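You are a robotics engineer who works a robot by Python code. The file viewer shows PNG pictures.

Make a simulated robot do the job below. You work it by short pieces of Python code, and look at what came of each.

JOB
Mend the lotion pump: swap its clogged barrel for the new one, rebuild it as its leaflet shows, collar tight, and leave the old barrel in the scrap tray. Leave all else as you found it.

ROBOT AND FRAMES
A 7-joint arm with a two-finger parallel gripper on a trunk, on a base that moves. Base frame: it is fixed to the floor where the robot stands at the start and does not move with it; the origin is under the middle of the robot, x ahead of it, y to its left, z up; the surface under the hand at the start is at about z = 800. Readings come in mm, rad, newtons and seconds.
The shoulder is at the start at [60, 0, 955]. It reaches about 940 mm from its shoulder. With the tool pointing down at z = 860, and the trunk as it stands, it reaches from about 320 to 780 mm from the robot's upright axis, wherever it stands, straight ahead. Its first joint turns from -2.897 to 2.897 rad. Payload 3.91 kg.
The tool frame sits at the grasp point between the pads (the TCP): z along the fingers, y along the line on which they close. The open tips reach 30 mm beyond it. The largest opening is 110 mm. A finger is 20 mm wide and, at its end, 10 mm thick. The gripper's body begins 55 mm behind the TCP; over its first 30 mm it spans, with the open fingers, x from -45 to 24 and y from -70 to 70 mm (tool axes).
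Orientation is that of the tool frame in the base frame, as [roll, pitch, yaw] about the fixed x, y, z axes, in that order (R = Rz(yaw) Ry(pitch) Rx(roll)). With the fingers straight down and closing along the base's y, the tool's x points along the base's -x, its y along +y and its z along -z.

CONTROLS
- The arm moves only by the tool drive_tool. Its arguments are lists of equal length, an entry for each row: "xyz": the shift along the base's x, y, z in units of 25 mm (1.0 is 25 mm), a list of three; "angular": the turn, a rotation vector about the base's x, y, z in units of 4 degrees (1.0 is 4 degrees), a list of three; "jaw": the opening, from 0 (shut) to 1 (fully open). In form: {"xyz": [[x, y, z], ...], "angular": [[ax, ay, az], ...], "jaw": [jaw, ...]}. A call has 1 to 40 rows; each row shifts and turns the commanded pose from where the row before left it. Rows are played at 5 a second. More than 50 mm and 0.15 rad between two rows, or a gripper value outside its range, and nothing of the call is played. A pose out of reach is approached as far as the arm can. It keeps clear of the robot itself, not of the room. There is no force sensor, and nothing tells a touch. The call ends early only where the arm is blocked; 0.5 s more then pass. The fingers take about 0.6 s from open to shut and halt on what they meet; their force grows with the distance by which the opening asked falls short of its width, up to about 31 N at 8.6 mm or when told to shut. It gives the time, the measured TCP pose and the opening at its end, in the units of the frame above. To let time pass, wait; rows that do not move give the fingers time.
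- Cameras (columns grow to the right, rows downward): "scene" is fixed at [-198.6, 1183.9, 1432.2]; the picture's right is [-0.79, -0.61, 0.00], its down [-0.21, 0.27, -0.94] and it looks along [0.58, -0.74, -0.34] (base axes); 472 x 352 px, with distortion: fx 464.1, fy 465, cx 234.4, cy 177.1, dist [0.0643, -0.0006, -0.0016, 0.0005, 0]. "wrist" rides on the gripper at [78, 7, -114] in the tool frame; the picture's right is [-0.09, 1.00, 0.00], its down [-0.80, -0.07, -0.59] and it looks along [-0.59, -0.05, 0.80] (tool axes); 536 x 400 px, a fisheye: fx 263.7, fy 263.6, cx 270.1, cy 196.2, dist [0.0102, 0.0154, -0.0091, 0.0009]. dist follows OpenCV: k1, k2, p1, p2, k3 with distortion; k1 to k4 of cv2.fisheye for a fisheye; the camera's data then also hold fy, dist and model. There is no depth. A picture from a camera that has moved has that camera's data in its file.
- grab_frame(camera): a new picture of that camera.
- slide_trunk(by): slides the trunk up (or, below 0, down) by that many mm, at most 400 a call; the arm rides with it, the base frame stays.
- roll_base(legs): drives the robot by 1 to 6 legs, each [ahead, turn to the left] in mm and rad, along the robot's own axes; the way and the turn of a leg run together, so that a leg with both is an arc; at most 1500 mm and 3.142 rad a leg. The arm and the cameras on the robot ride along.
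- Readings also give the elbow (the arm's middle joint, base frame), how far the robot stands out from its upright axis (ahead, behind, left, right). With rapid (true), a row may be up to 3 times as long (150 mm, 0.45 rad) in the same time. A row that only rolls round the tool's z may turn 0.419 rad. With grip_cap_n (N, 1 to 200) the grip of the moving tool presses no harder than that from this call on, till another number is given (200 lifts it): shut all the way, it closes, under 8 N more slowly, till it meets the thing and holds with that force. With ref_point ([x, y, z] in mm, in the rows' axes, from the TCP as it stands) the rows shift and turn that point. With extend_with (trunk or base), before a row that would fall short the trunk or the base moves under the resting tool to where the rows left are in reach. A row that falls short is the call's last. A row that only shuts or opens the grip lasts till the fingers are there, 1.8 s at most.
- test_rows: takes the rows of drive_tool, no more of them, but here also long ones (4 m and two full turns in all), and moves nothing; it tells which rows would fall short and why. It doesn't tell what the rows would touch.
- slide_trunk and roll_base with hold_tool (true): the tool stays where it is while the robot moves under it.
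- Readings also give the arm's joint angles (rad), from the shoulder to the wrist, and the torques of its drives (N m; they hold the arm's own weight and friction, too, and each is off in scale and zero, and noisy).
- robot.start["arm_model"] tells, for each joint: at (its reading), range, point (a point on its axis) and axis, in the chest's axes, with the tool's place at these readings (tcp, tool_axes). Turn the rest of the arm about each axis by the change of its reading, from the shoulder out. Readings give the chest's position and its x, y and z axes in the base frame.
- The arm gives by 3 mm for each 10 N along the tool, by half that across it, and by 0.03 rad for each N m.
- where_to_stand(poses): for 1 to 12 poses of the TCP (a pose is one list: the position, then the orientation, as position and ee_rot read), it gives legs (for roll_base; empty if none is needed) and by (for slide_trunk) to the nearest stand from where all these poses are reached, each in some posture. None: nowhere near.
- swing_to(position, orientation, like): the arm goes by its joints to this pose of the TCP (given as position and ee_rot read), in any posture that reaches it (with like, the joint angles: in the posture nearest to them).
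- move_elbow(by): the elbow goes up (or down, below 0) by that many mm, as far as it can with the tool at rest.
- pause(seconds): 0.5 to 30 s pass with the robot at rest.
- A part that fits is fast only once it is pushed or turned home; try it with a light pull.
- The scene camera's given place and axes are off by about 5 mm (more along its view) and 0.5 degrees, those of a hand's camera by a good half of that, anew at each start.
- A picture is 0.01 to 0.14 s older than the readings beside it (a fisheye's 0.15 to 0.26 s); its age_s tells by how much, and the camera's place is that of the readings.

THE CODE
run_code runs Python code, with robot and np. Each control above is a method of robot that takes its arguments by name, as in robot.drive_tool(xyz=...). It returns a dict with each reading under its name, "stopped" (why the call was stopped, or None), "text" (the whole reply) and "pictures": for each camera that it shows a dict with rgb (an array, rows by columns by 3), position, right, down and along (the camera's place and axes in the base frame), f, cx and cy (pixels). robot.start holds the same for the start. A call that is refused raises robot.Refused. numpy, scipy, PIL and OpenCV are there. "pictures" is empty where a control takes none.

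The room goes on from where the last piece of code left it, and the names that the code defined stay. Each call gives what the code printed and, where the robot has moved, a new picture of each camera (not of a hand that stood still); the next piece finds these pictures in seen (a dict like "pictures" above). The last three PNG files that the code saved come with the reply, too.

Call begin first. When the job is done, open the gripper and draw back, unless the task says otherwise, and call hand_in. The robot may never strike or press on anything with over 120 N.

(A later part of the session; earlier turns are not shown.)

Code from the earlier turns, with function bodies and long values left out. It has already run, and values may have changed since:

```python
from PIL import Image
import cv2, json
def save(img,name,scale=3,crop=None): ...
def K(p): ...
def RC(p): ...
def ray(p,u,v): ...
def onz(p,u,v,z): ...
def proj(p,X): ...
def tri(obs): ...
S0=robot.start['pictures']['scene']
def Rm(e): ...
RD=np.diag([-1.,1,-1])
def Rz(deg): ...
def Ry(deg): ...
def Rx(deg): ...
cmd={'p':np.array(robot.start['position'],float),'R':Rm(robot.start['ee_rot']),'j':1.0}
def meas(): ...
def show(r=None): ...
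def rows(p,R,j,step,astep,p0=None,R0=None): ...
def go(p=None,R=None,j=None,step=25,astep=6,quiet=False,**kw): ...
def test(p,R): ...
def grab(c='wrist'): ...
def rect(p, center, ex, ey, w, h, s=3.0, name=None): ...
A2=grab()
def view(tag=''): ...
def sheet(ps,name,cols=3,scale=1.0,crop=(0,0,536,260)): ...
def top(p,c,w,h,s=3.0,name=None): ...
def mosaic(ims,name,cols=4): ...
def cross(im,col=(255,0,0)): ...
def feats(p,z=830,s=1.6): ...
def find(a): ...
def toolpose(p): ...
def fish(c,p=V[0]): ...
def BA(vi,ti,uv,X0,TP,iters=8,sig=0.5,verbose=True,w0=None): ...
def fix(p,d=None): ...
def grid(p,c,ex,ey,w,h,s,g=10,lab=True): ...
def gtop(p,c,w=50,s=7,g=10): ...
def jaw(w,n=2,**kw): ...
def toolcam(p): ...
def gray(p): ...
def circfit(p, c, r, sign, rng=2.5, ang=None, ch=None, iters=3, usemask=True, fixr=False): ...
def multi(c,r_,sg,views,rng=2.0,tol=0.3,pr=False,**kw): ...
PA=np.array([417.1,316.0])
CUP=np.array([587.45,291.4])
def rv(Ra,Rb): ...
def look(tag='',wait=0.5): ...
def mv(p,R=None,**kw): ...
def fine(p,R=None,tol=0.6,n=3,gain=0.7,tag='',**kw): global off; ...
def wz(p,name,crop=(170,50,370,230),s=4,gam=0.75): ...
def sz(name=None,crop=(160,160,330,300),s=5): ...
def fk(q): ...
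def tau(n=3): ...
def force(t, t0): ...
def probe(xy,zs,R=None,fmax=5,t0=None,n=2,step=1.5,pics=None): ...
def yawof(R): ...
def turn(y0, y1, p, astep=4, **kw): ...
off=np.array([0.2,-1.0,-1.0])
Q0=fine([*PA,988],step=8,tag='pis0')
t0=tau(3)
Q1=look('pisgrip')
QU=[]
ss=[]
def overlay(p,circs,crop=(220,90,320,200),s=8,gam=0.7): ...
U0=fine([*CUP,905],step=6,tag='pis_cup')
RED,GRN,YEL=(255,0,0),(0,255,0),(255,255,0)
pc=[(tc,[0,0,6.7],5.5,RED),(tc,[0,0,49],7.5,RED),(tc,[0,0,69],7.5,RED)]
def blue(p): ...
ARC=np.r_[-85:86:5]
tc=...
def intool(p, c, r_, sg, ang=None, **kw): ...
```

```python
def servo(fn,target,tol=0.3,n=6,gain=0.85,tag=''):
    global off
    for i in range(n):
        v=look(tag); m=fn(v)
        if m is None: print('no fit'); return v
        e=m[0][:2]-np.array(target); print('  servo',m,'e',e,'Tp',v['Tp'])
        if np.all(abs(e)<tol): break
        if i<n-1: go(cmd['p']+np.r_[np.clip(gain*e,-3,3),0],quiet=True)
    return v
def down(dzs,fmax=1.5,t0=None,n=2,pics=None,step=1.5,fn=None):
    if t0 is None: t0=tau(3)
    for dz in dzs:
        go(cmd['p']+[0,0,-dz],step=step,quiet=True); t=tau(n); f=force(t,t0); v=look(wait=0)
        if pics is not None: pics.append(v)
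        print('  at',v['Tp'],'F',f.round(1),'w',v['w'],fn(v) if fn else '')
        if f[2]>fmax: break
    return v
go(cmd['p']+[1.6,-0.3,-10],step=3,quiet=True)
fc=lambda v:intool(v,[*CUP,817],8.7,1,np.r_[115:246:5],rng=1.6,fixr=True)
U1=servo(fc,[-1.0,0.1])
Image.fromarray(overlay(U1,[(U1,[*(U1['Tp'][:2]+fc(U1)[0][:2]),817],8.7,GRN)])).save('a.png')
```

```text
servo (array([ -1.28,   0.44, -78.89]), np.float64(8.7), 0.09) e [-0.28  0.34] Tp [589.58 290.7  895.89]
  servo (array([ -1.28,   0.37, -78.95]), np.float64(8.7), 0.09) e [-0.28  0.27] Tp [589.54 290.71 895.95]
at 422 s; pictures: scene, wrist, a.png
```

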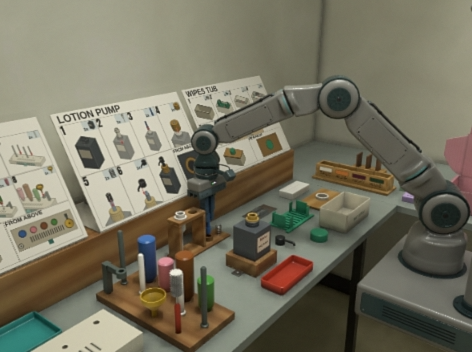

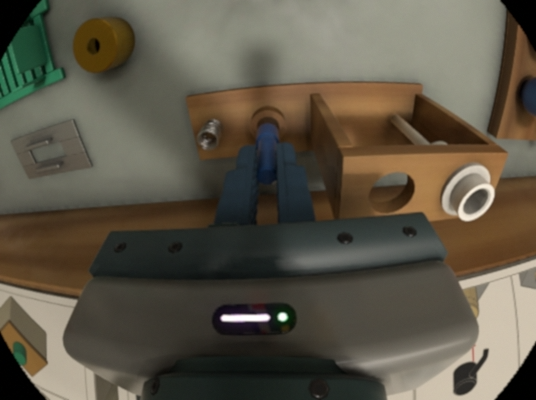

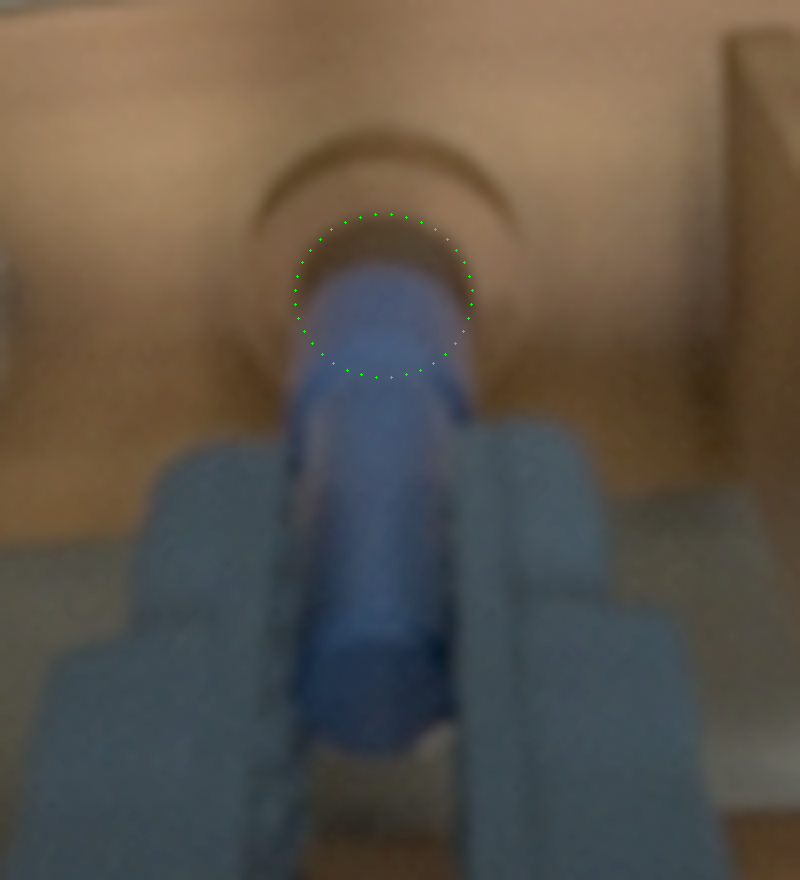

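```python
pp=[]
v=down([4,3,2,1.5,1.5,2,2,2,2,1,1,1,1,1,1,1],fmax=1.3,pics=pp)
mosaic([wz(p,None,(220,90,320,200),4) for p in pp[1::2]+[v]],'a.png',4)
```

```text
at [589.43 291.41 891.06] F [0.1 0.  0. ] w 10.9 
  at [589.52 291.18 888.35] F [ 0.1  0.1 -0.1] w 10.9 
  at [588.27 290.84 886.24] F [0.  0.2 0.1] w 10.9 
  at [588.02 290.64 885.69] F [0.  0.2 0.1] w 10.9 
  at [588.2  291.24 882.74] F [ 0.2  0.1 -0.1] w 10.9 
  at [588.09 291.06 881.41] F [0.1 0.1 0.1] w 10.9 
  at [588.4  291.5  878.79] F [ 0.2  0.2 -0.2] w 10.9 
  at [588.59 291.64 877.24] F [0.2 0.1 0.1] w 10.9 
  at [588.9  291.55 876.  ] F [ 0.3  0.1 -0.1] w 10.9 
  at [589.   291.61 875.53] F [0.  0.  2.9] w 10.9
at 440 s; pictures: scene, wrist, a.png
```

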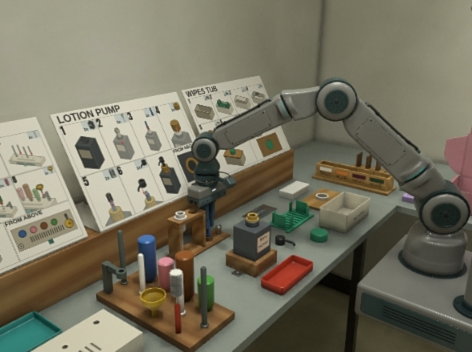

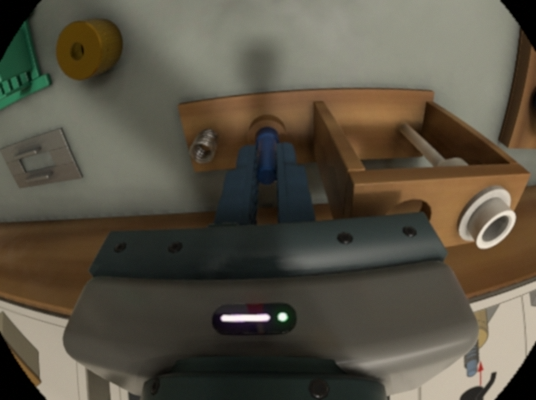

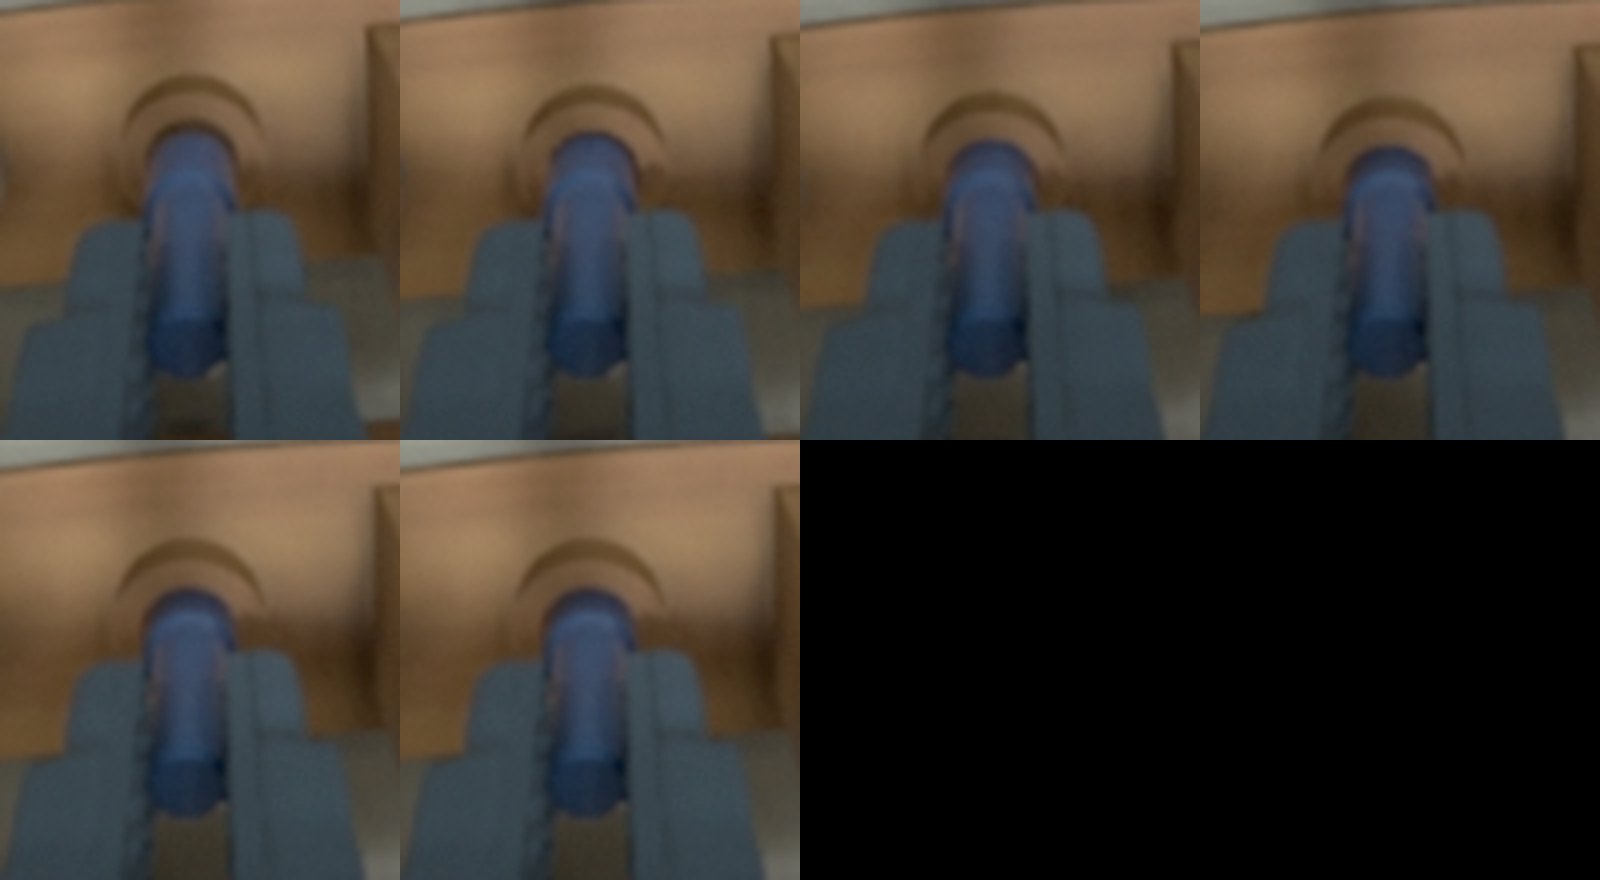

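```python
go(cmd['p']+[0,0,0.7],quiet=True); PCcmd=cmd['p'].copy(); U2=look('pis_in_cup')
jaw(14,3); jaw(22,3); U3=look('pis_rel')
go(cmd['p']+[0,0,35],step=5,quiet=True); U4=look('pis_rel2')
go(cmd['p']+[0,0,110],step=20,quiet=True)
off=np.array([0.2,-1.0,-1.0])
mv([480,316,1040],RD,j=40/110); B0=look('oldbar_top')
mv([380,316,1030]); TR0=look('tray')
mv([330,316,1000]); TR1=look('tray')
mosaic([wz(p,None,(220,90,320,200),4) for p in (U2,U3,U4)],'a.png',3)
mosaic([grid(p,[305,316,820],[0,-1,0],[-1,0,0],180,100,5) for p in (TR0,TR1)],'b.png',1)
Rp=Rz(90)@Ry(-54)@RD; Rl=Rz(90)@Ry(30)@RD
print(Rp,Rl)
test([417,296,955],Rp); test([305,385,845],Rl)
for nm,u in [('post top',(610/3,801/3)),('green top',(617/3,838/3)),('brown top',(553/3,765/3)),('brush',(529/3,815/3))]:
    pass
print(tri([(S0,610/3,801/3),(A2,1530/3,68/3)]),tri([(S0,617/3,838/3),(A2,1348/3,108/3)]),tri([(S0,553/3,765/3),(A2,1382/3,262/3)]),tri([(S0,529/3,815/3),(A2,1590/3,160/3)]))
```

```text
jaw 14 -> 13.6 None
jaw 22 -> 21.7 None
[[-0.   -1.    0.  ]
 [-0.59  0.    0.81]
 [-0.81  0.   -0.59]] [[-0.   -1.   -0.  ]
 [-0.87  0.   -0.5 ]
 [ 0.5   0.   -0.87]]
every row is in reach
every row is in reach
(array([334.72, 593.42, 952.58]), [2.9, 2.9]) (array([368.23, 548.96, 889.05]), [3.8, 3.8]) (array([428.48, 549.32, 925.66]), [3.8, 3.8]) (array([363.6 , 638.98, 953.12]), [2.9, 2.9])
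at 452 s; pictures: scene, wrist, a.png, b.png
```

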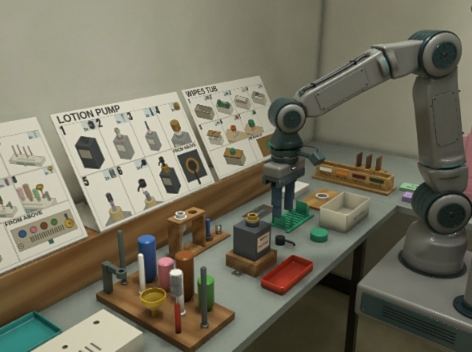

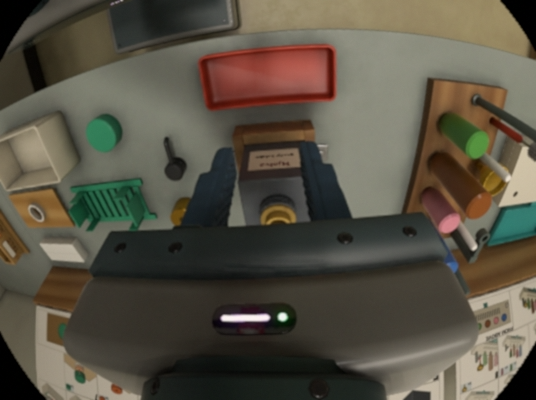

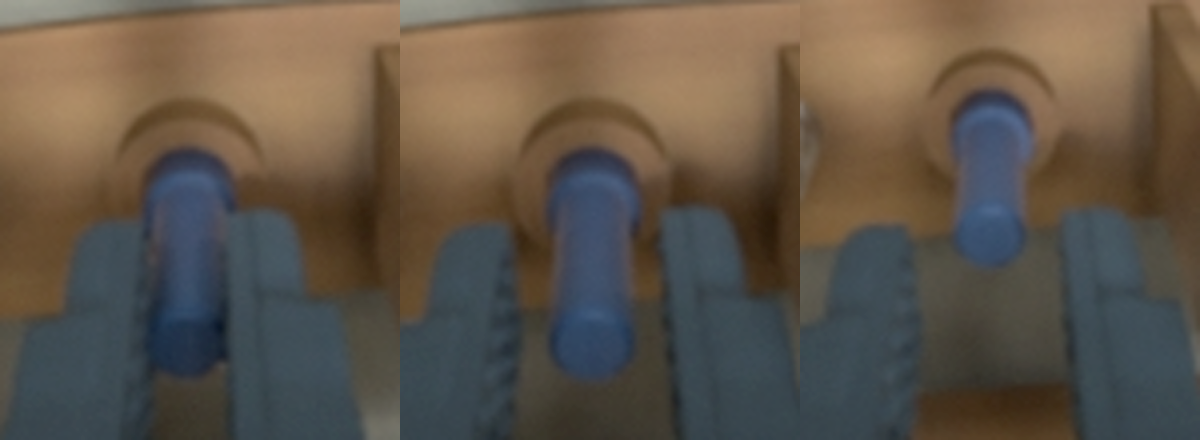

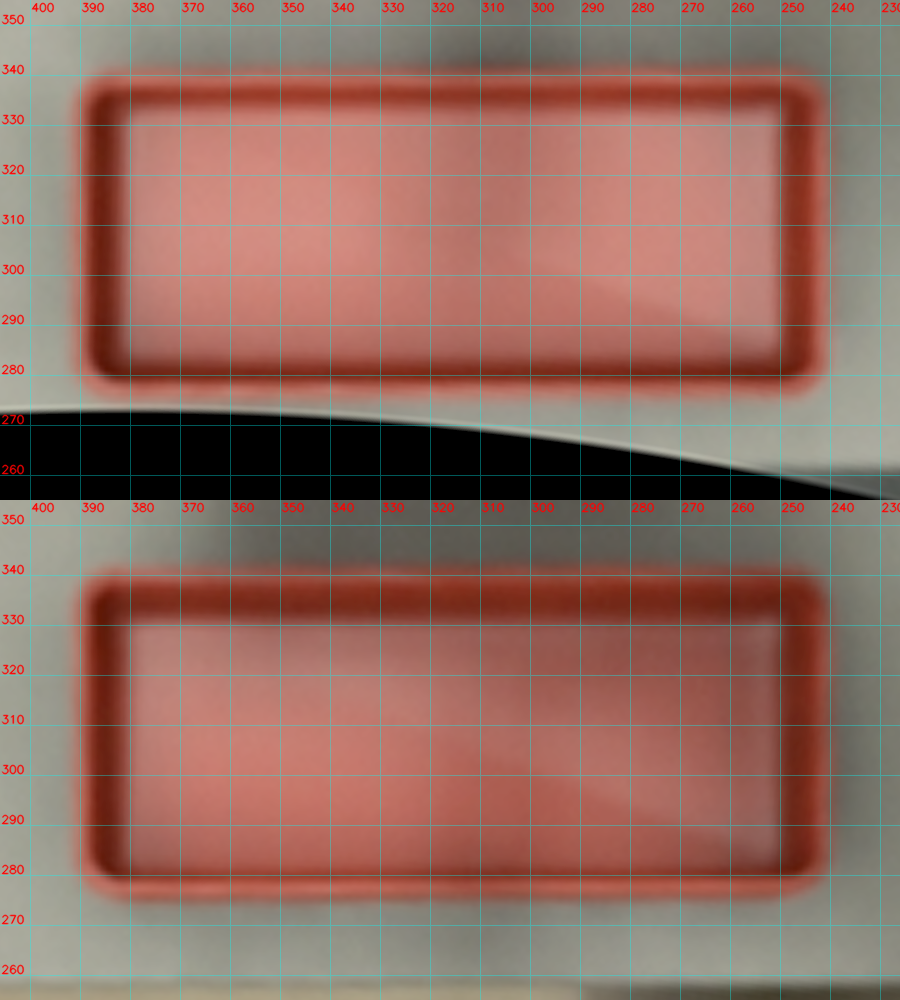

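```python
print(circfit(B0,[*PA,941.5],8.4,1,usemask=False), circfit(B0,[*PA,931],16.3,-1,ch=-blue(B0),usemask=False))
mv([380,290,1060],step=20)
mv([416.6,285,1060],Rz(90)@Ry(-20)@RD,j=36/110)
mv([416.6,299,1000],Rp,step=15)
O0=fine([416.6,299.1,975],step=8,tag='oldbar0')
fb=lambda v:intool(v,[*PA,941.5],11.8,-1,np.r_[0:181:5],ch=-blue(v))
print(fb(O0))
mosaic([wz(O0,None,(200,60,340,200),5),grid(O0,[417,316,935],[1,0,0],[0,0,-1],70,70,10,5)],'a.png',2)
```

```text
(array([416.65, 316.64, 941.5 ]), np.float64(8.594190064810334), 0.10859582999372662) (array([416.77, 316.32, 931.  ]), np.float64(16.575686047518847), 0.09203475741522786)
  fine err [ 0.82 -2.77 -1.51] rot [-0.03  0.11  0.  ]
  fine err [ 0.7  -0.21 -0.82] rot [-0.01  0.1   0.07]
  fine err [ 0.39 -0.47 -0.31] rot [-0.01  0.1  -0.01]
(array([ -0.44,  16.19, -33.19]), np.float64(10.94), 0.77)
at 463 s; pictures: scene, wrist, a.png
```

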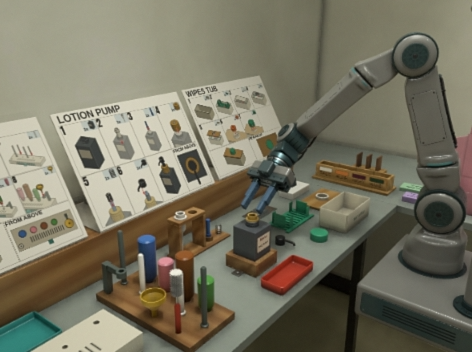

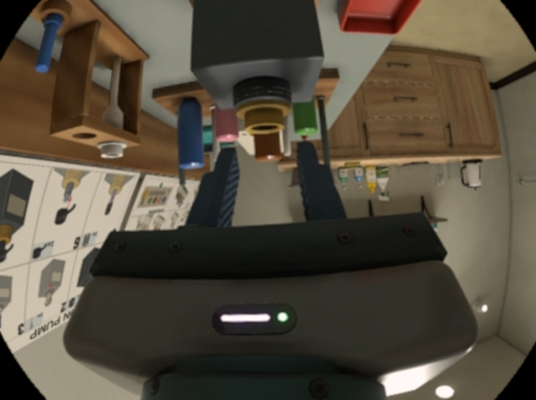

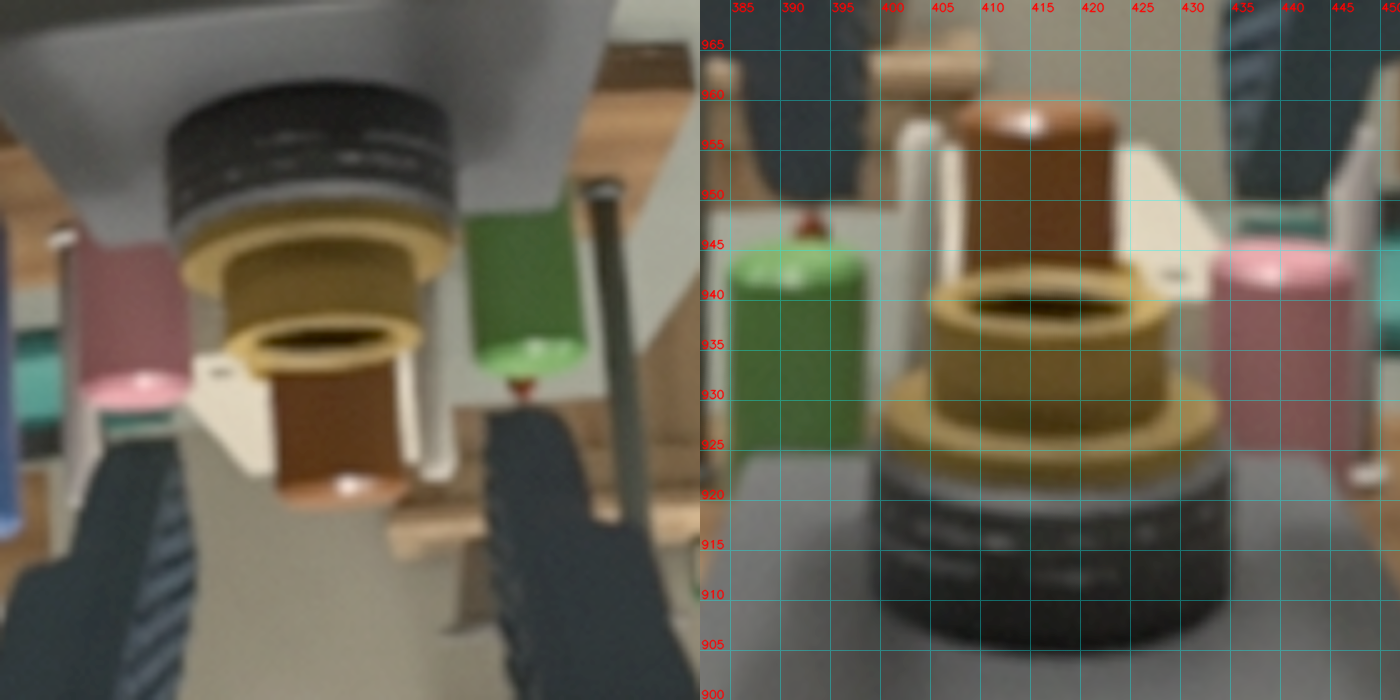

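```python
jaw(28,2)
t0=tau(3)
v=down([8,5,3,1.5,1,1,1],fmax=1.2,t0=t0,step=2.5)
go(cmd['p']+[0,0,1.2],quiet=True)
O1=look(); print(O1['Tp'],force(tau(2),t0))
jaw(0,6,grip_cap_n=200); O2=look('oldgrip'); print(O2['Tp'],force(tau(2),t0))
mosaic([grid(p,[417,316,935],[1,0,0],[0,0,-1],70,70,10,5) for p in (O1,O2)],'a.png',2); sz('b.png',(215,170,315,270),6);
```

```text
jaw 28 -> 28.0 None
  at [417.1  299.78 967.42] F [ 0.2  0.3 -0.2] w 28.0 
  at [416.62 299.58 963.42] F [ 0.4  0.7 -0.4] w 28.0 
  at [416.77 298.93 959.01] F [ 0.3  0.1 -0.2] w 28.0 
  at [415.38 298.78 957.92] F [ 0.3  0.1 -0.2] w 28.0 
  at [416.23 298.98 956.5 ] F [ 0.5  0.3 -0. ] w 28.0 
  at [417.67 299.44 955.63] F [0.6 0.7 1.6] w 28.0 
[417.6  299.08 955.27] [0.6  0.38 0.31]
jaw 0 -> 22.9 None
[417.65 299.18 955.33] [0.42 0.52 0.17]
at 480 s; pictures: scene, wrist, a.png, b.png
```

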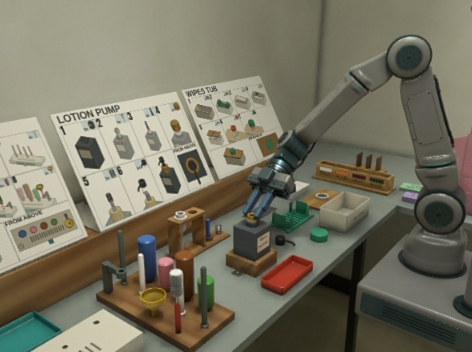

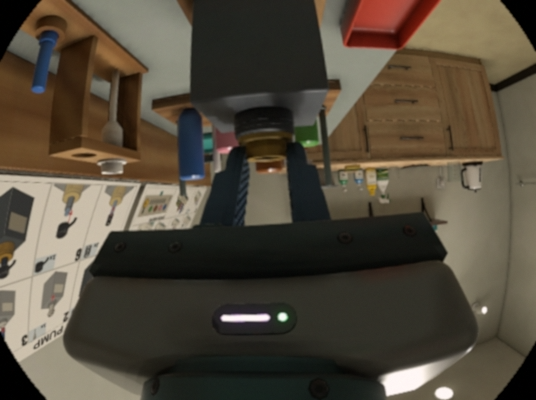

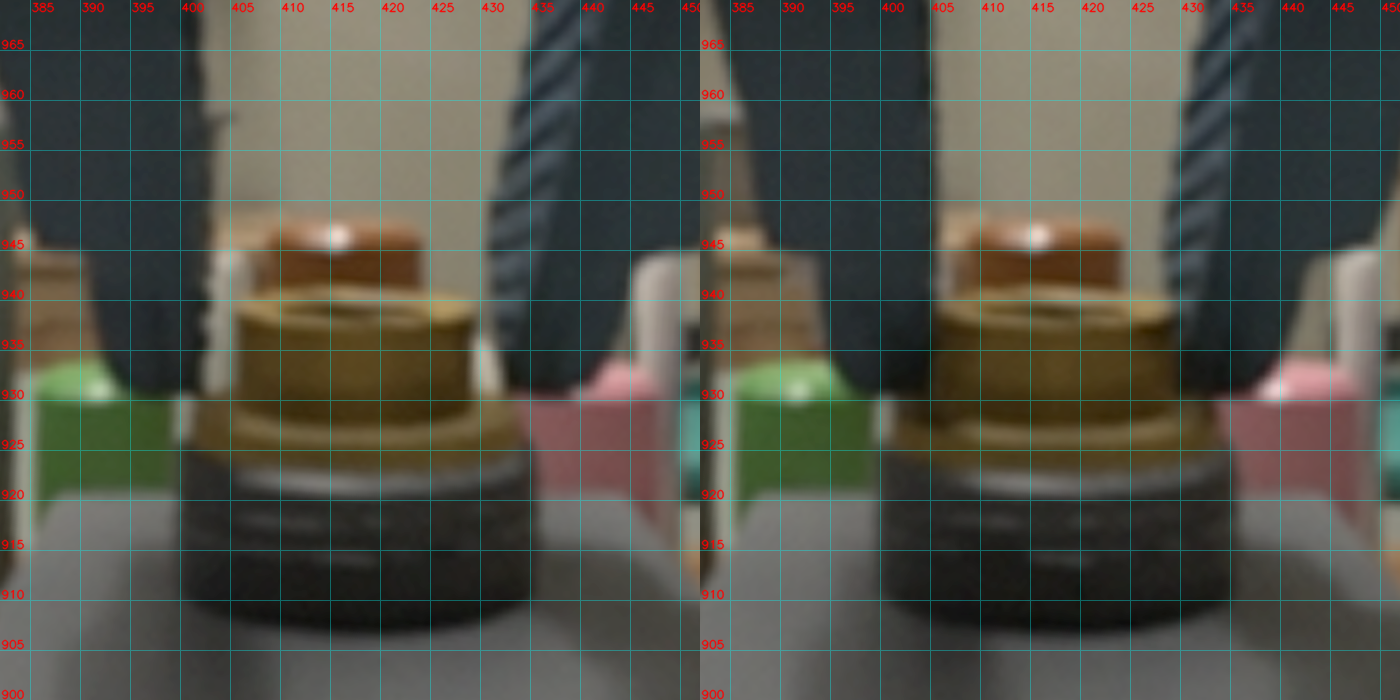

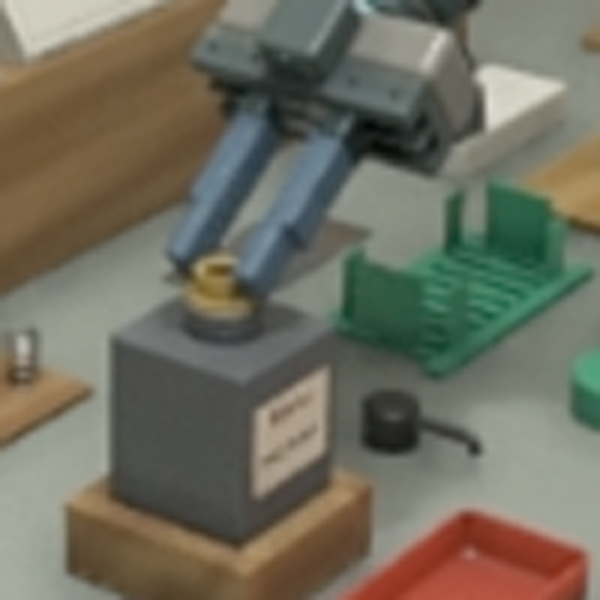

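```python
t0=tau(2);OU=[];ss=[]
for dz in (3,6,12,20,25,25,25,20):
    go(cmd['p']+[0,0,dz],step=min(dz/2,5),quiet=True); t=tau(1); v=look('oldup',wait=0); OU.append(v); f=force(t,t0); print(v['Tp'],f,v['w']); t0=t if dz>10 else t0
    ss.append(sz(None,(225,150,295,250),4))
    if f[2]<-4 or v['w']<20: break
mosaic([wz(p,None,(200,0,340,180),2.5) for p in OU],'a.png',4); mosaic(ss,'b.png',4)
```

```text
[417.82 298.38 959.64] [-0.22 -0.25 -0.44] 22.9
[416.26 299.78 966.09] [-0.28 -0.6  -0.  ] 22.9
[416.24 299.08 976.52] [-0.29 -0.47 -0.22] 22.9
[416.22 298.88 997.47] [-0.42 -0.51  0.11] 22.9
[ 416.09  299.89 1023.9 ] [-0.65 -0.42  0.15] 22.9
[ 416.32  298.93 1047.87] [-0.46 -0.32  0.13] 22.9
[ 416.2   299.03 1073.24] [-0.34 -0.19  0.12] 22.9
[ 416.98  298.94 1092.87] [-0.27 -0.29  0.07] 22.9
at 494 s; pictures: scene, wrist, a.png, b.png
```

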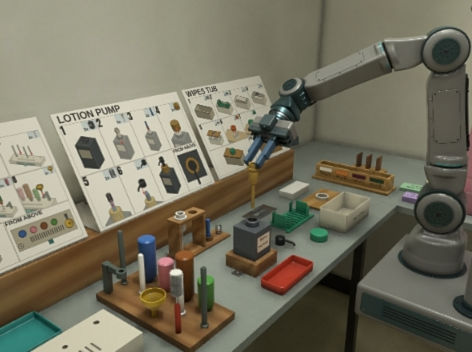

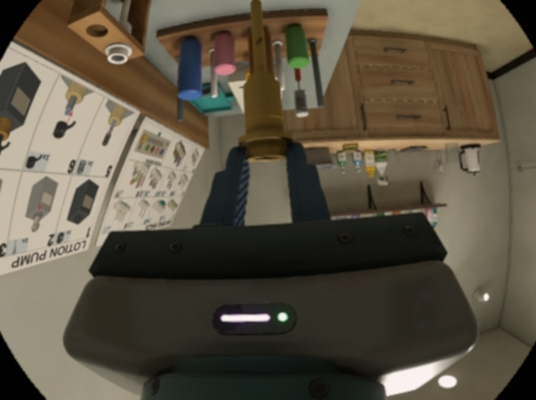

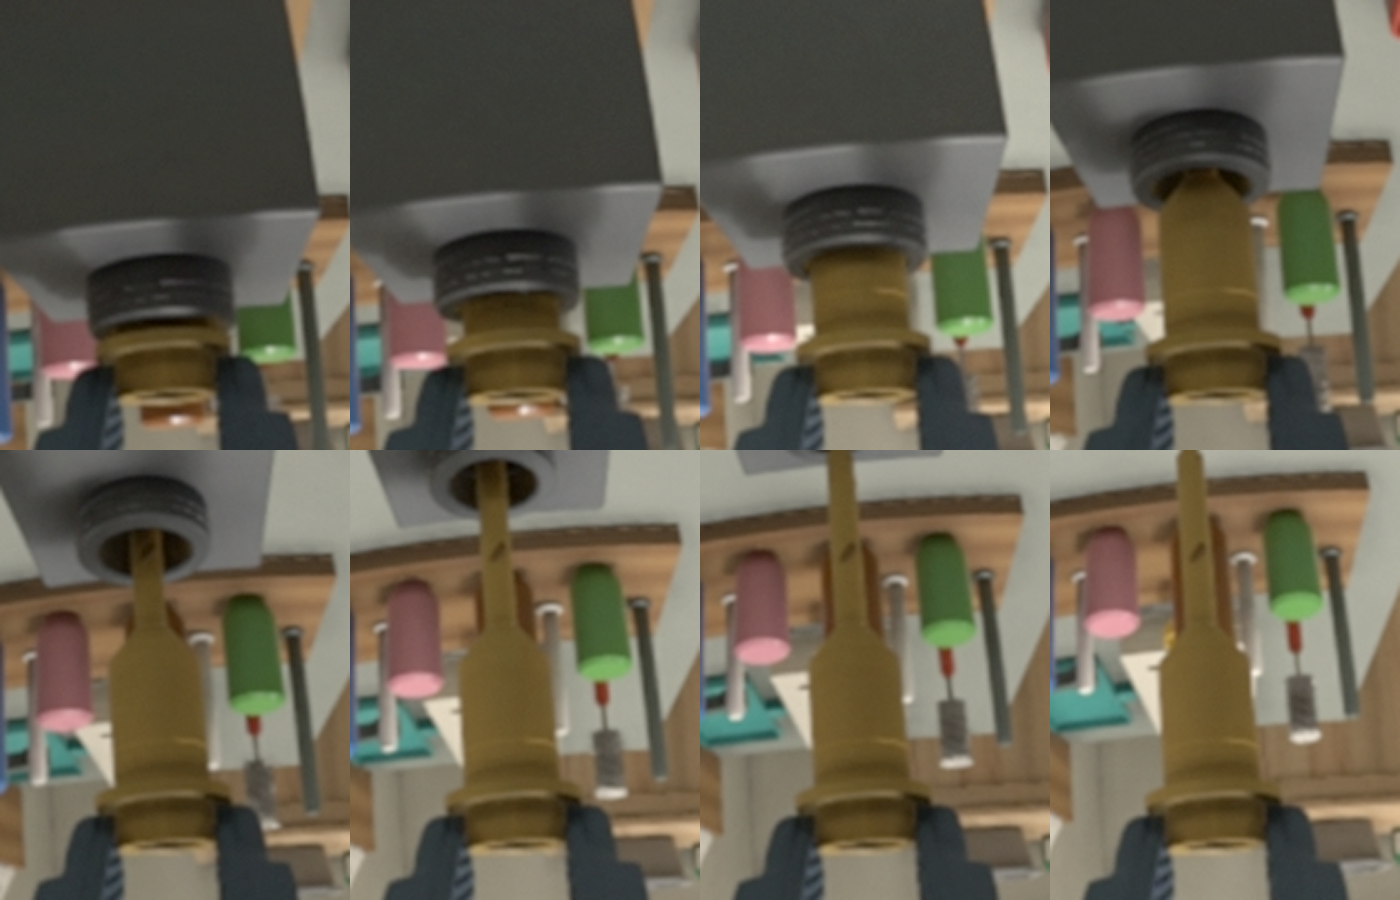

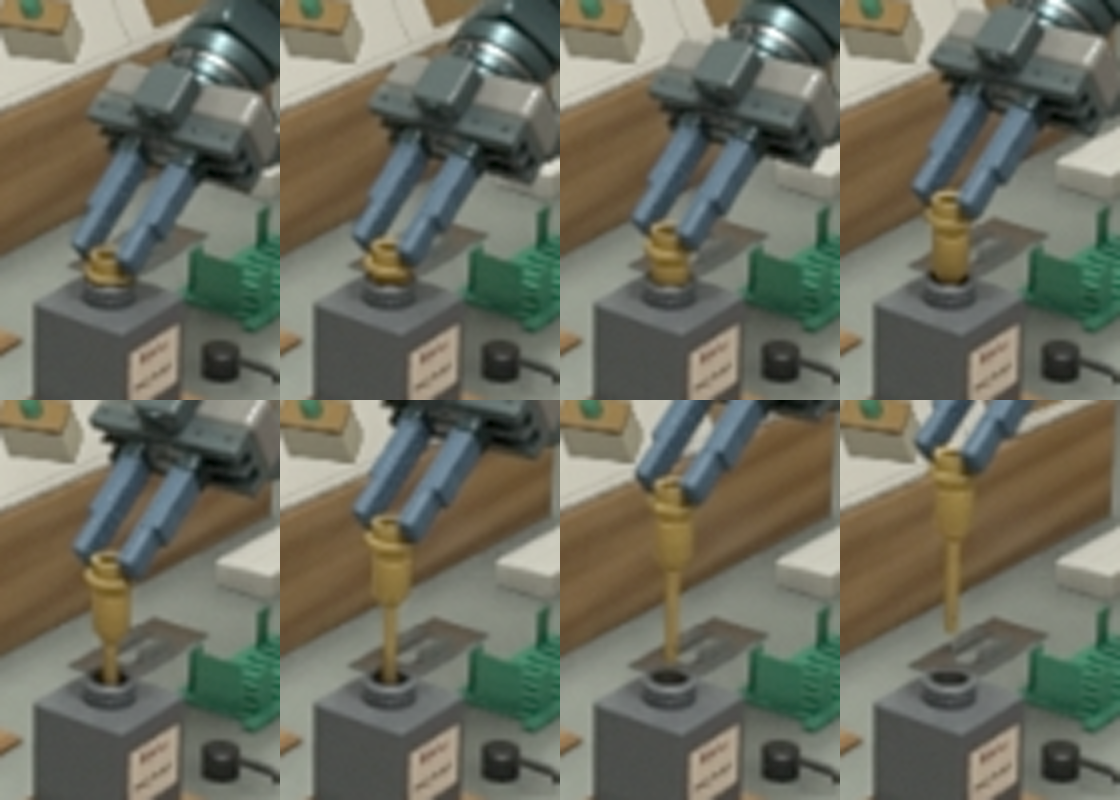

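```python
off=np.array([0.2,-1.0,-1.0])
mv([380,340,1100],Rz(90)@Ry(-20)@RD,step=12,astep=3)
mv([308.5,380,1040],Rl,step=12,astep=3)
mv([308.5,380,900],step=15)
D0=fine([308.5,380,875],step=8,tag='old_tray'); show()
Rrel=D0['TR']@O2['TR'].T
pts=[D0['Tp']+Rrel@(np.array([417.3,316,zz])-O2['Tp']) for zz in (939.7,928,826)]
print(pts)
im=wz(D0,None,(150,0,390,220),4)
for X_ in pts:
    u=proj(D0,X_)[0]; cv2.circle(im,(int((u[0]-150)*4),int(u[1]*4)),3,GRN,-1)
Image.fromarray(im).save('a.png'); sz('b.png',(180,170,350,320),5);
```

```text
fine err [ 1.25 -1.74 -0.03] rot [ 0.08 -0.2  -0.08]
  fine err [ 0.52 -0.14 -0.57] rot [ 0.07 -0.25 -0.12]
t 505.5 pos [308.5, 380.0, 874.3] rot [-3.139, -0.522, -1.575] w 22.9 stop None
  q [-0.846, 0.63, 0.349, 1.655, -0.401, 1.408, -0.213] tau [-0.18, -14.11, 1.56, -5.52, -0.01, 0.43, 0.01]
[array([308.75, 366.11, 856.04]), array([308.75, 354.47, 854.79]), array([308.7 , 253.05, 843.94])]
at 506 s; pictures: scene, wrist, a.png, b.png
```

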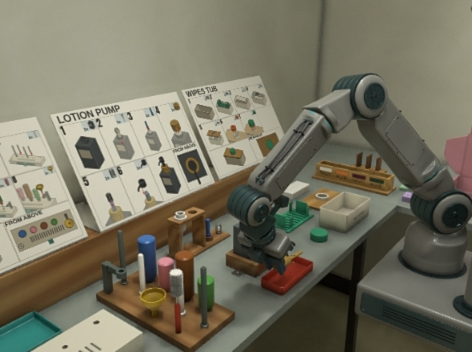

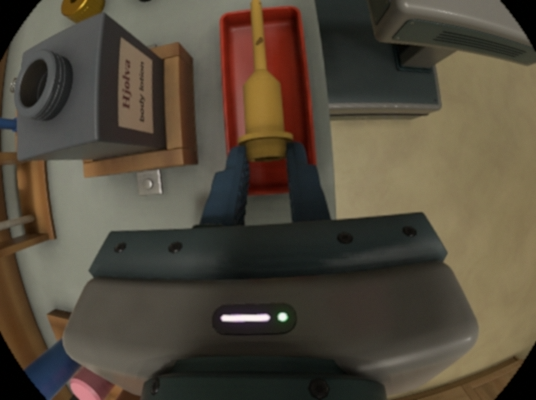

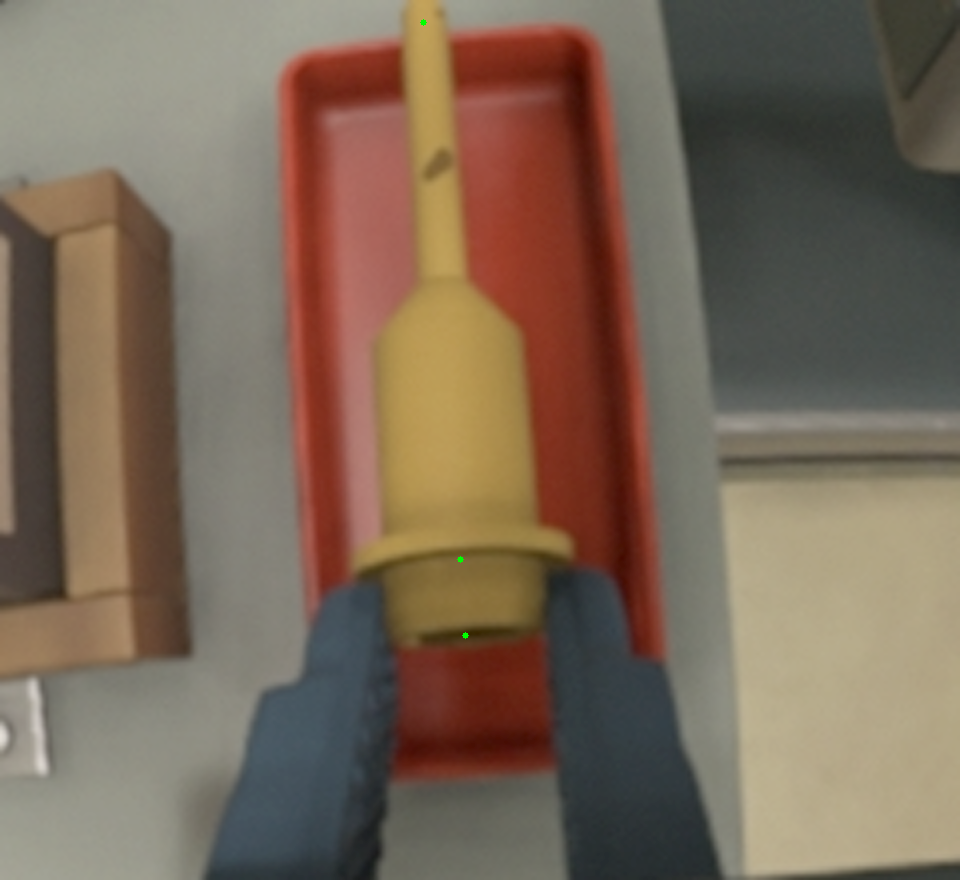

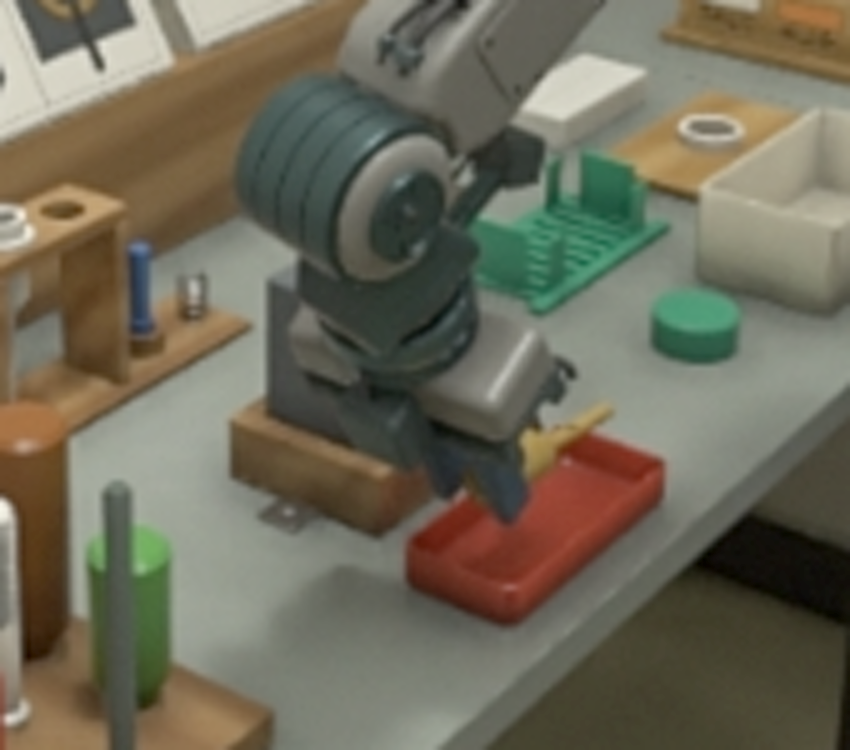

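```python
go(cmd['p']+[0,3,-15],step=5,quiet=True); pp=[look()]; s1=sz(None,(250,230,330,310),6)
t0=tau(2)
v=down([4,3,3],fmax=0.5,t0=t0,pics=pp)
mosaic([wz(p,None,(200,0,340,220),3) for p in pp],'a.png',4); mosaic([s1,sz(None,(250,230,330,310),6)],'b.png',2)
```

```text
at [308.35 382.88 855.28] F [-0.   0.2 -0.1] w 22.9 
  at [308.88 383.38 853.18] F [0.1 0.2 0.1] w 22.9 
  at [307.86 382.45 849.92] F [0.1 0.2 0.1] w 22.9
at 514 s; pictures: scene, wrist, a.png, b.png
```

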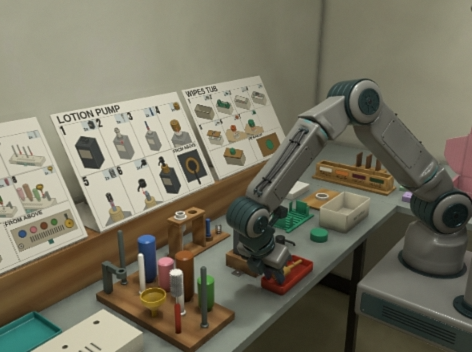

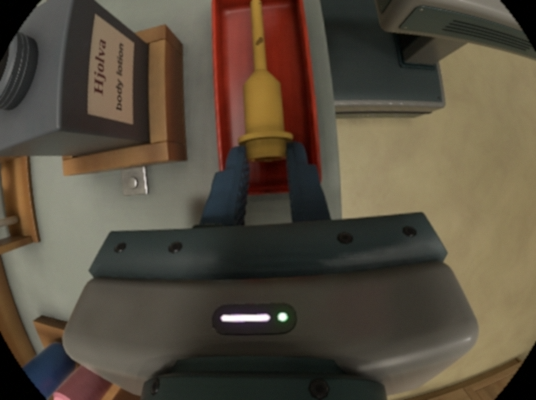

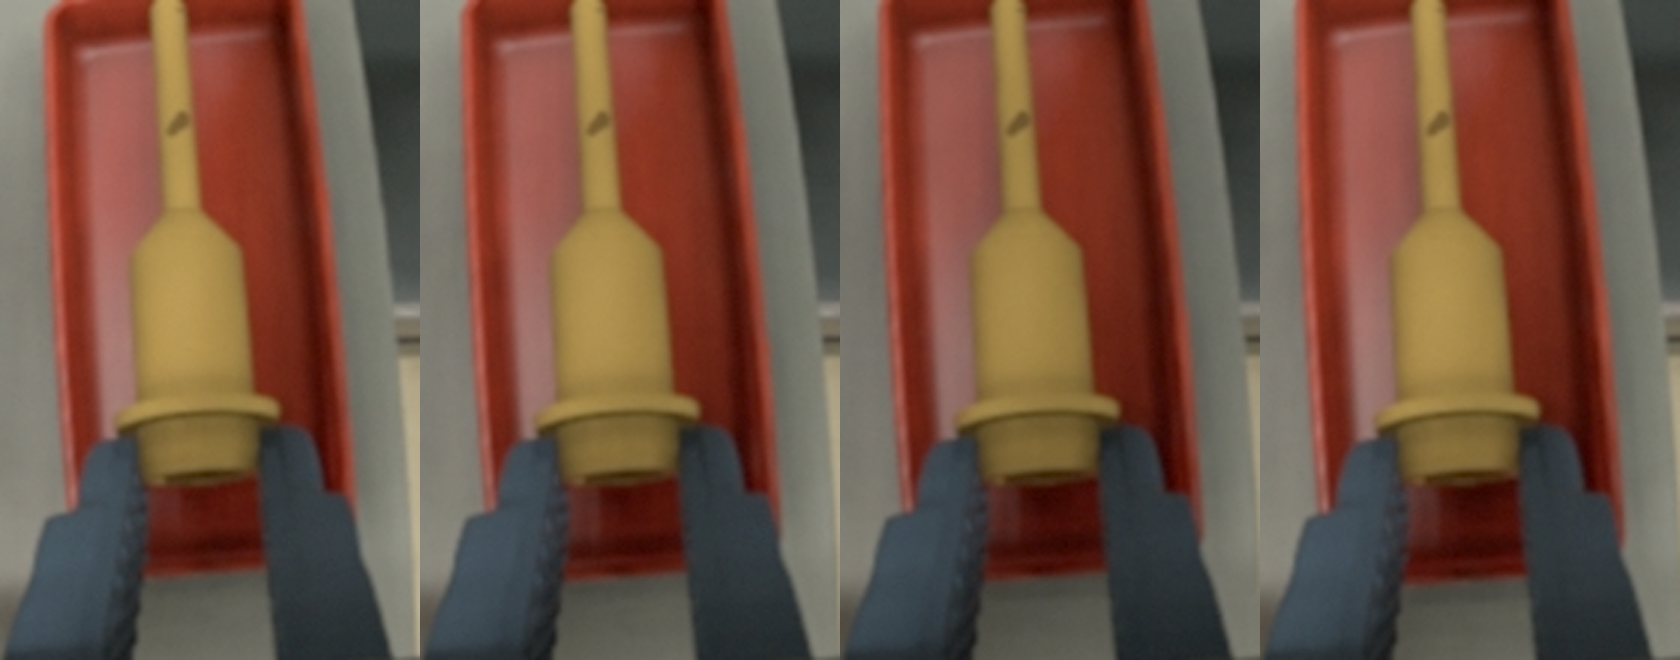

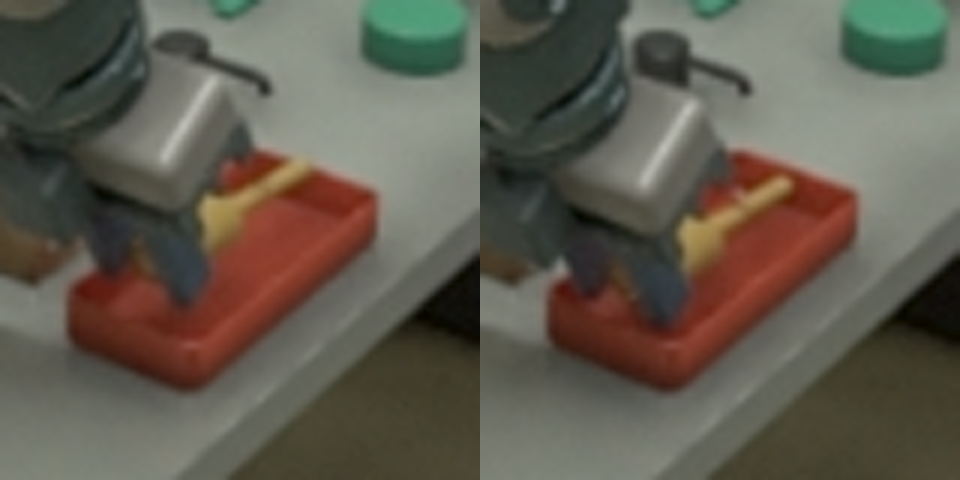

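```python
pp=[]
v=down([3,2,2,1.5,1,1,1,1,1],fmax=1.0,t0=t0,pics=pp)
mosaic([wz(p,None,(200,0,340,220),3) for p in pp[-3:]],'a.png',3); sz('b.png',(250,230,330,310),8);
```

```text
at [308.17 382.49 847.63] F [-0.  0. -0.] w 22.9 
  at [307.32 382.65 844.83] F [ 0.1  0.  -0.4] w 22.9 
  at [308.85 382.71 842.57] F [ 0.2  0.  -0.5] w 22.9 
  at [307.96 383.05 840.52] F [ 0.1  0.2 -0.3] w 22.9 
  at [307.95 383.   840.47] F [ 0.2  0.1 -0.1] w 22.9 
  at [307.96 382.84 840.22] F [-0.2  0.5  1. ] w 22.9 
  at [307.59 383.19 839.57] F [-0.1 -0.   2.5] w 22.9
at 525 s; pictures: scene, wrist, a.png, b.png
```

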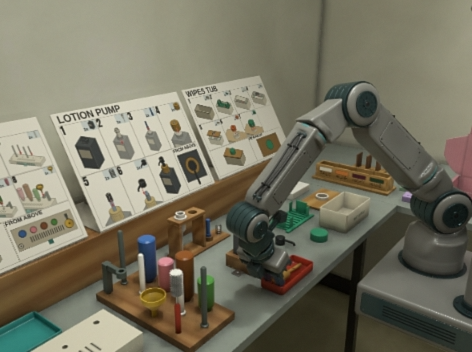

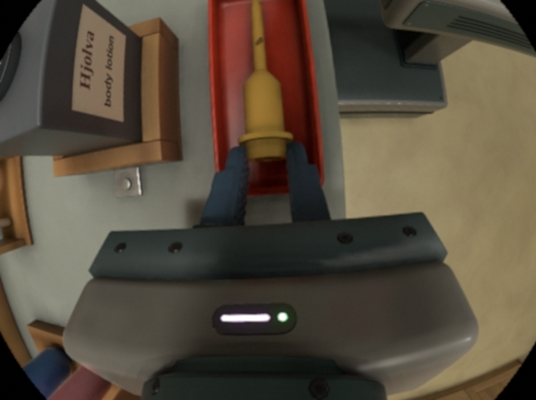

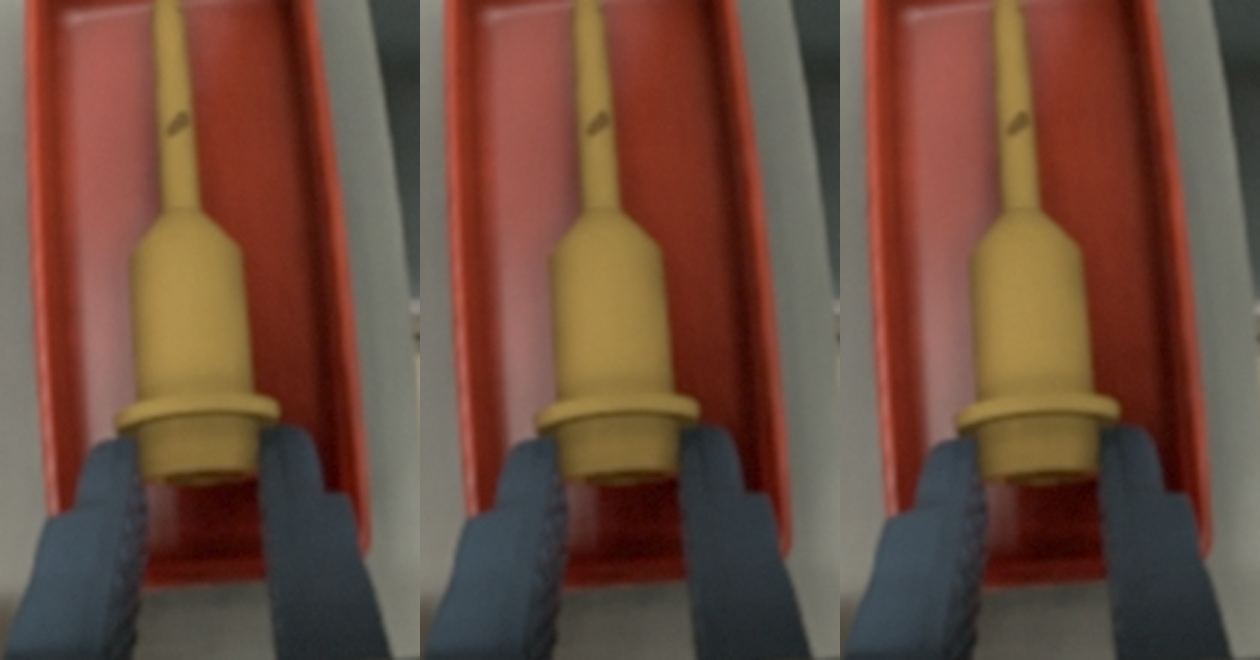

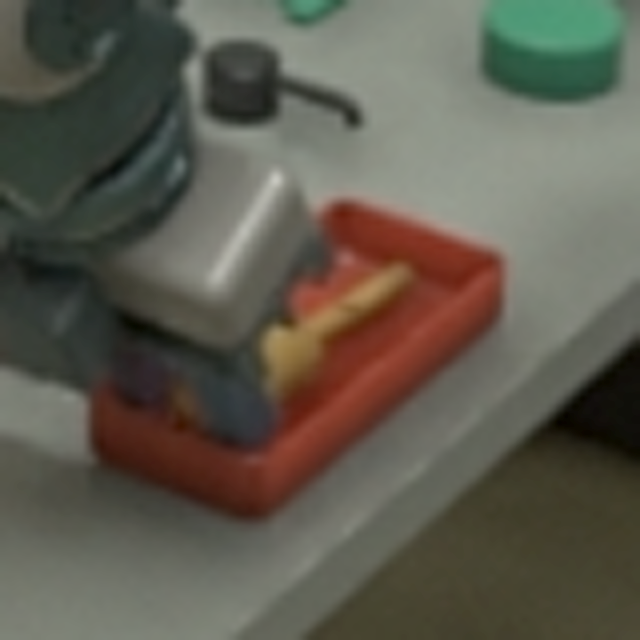

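```python
go(cmd['p']+[0,0,1.0],quiet=True)
jaw(24,3); jaw(29,3); D1=look()
go(cmd['p']+[0,4,15],step=3,quiet=True); go(cmd['p']+[0,5,40],step=10,quiet=True); D2=look()
mv([330,380,1030],step=20); mv([417,380,1040],Rz(90)@RD,j=34/110); N90=look('neck90')
mv([480,316,1040],RD); N0=look('neck0')
mv([*PA,1040],RD); N1=look('neck0')
mosaic([wz(p,None,(200,0,340,220),3) for p in (D1,D2)],'a.png',2)
mosaic([gtop(p,[417,316,926.5],50,9,5) for p in (N90,N0,N1)],'b.png',3)
for p in (N90,N0,N1): print(circfit(p,[*PA,926.5],12.7,1,usemask=False))
```

```text
jaw 24 -> 23.9 None
jaw 29 -> 28.5 None
(array([417.  , 315.76, 926.5 ]), np.float64(12.422923242352379), 0.1892508011597439)
(array([417.45, 315.45, 926.5 ]), np.float64(12.591872116674201), 0.10256005868492643)
(array([416.88, 315.29, 926.5 ]), np.float64(12.380259583133034), 0.09805823821043658)
at 540 s; pictures: scene, wrist, a.png, b.png
```

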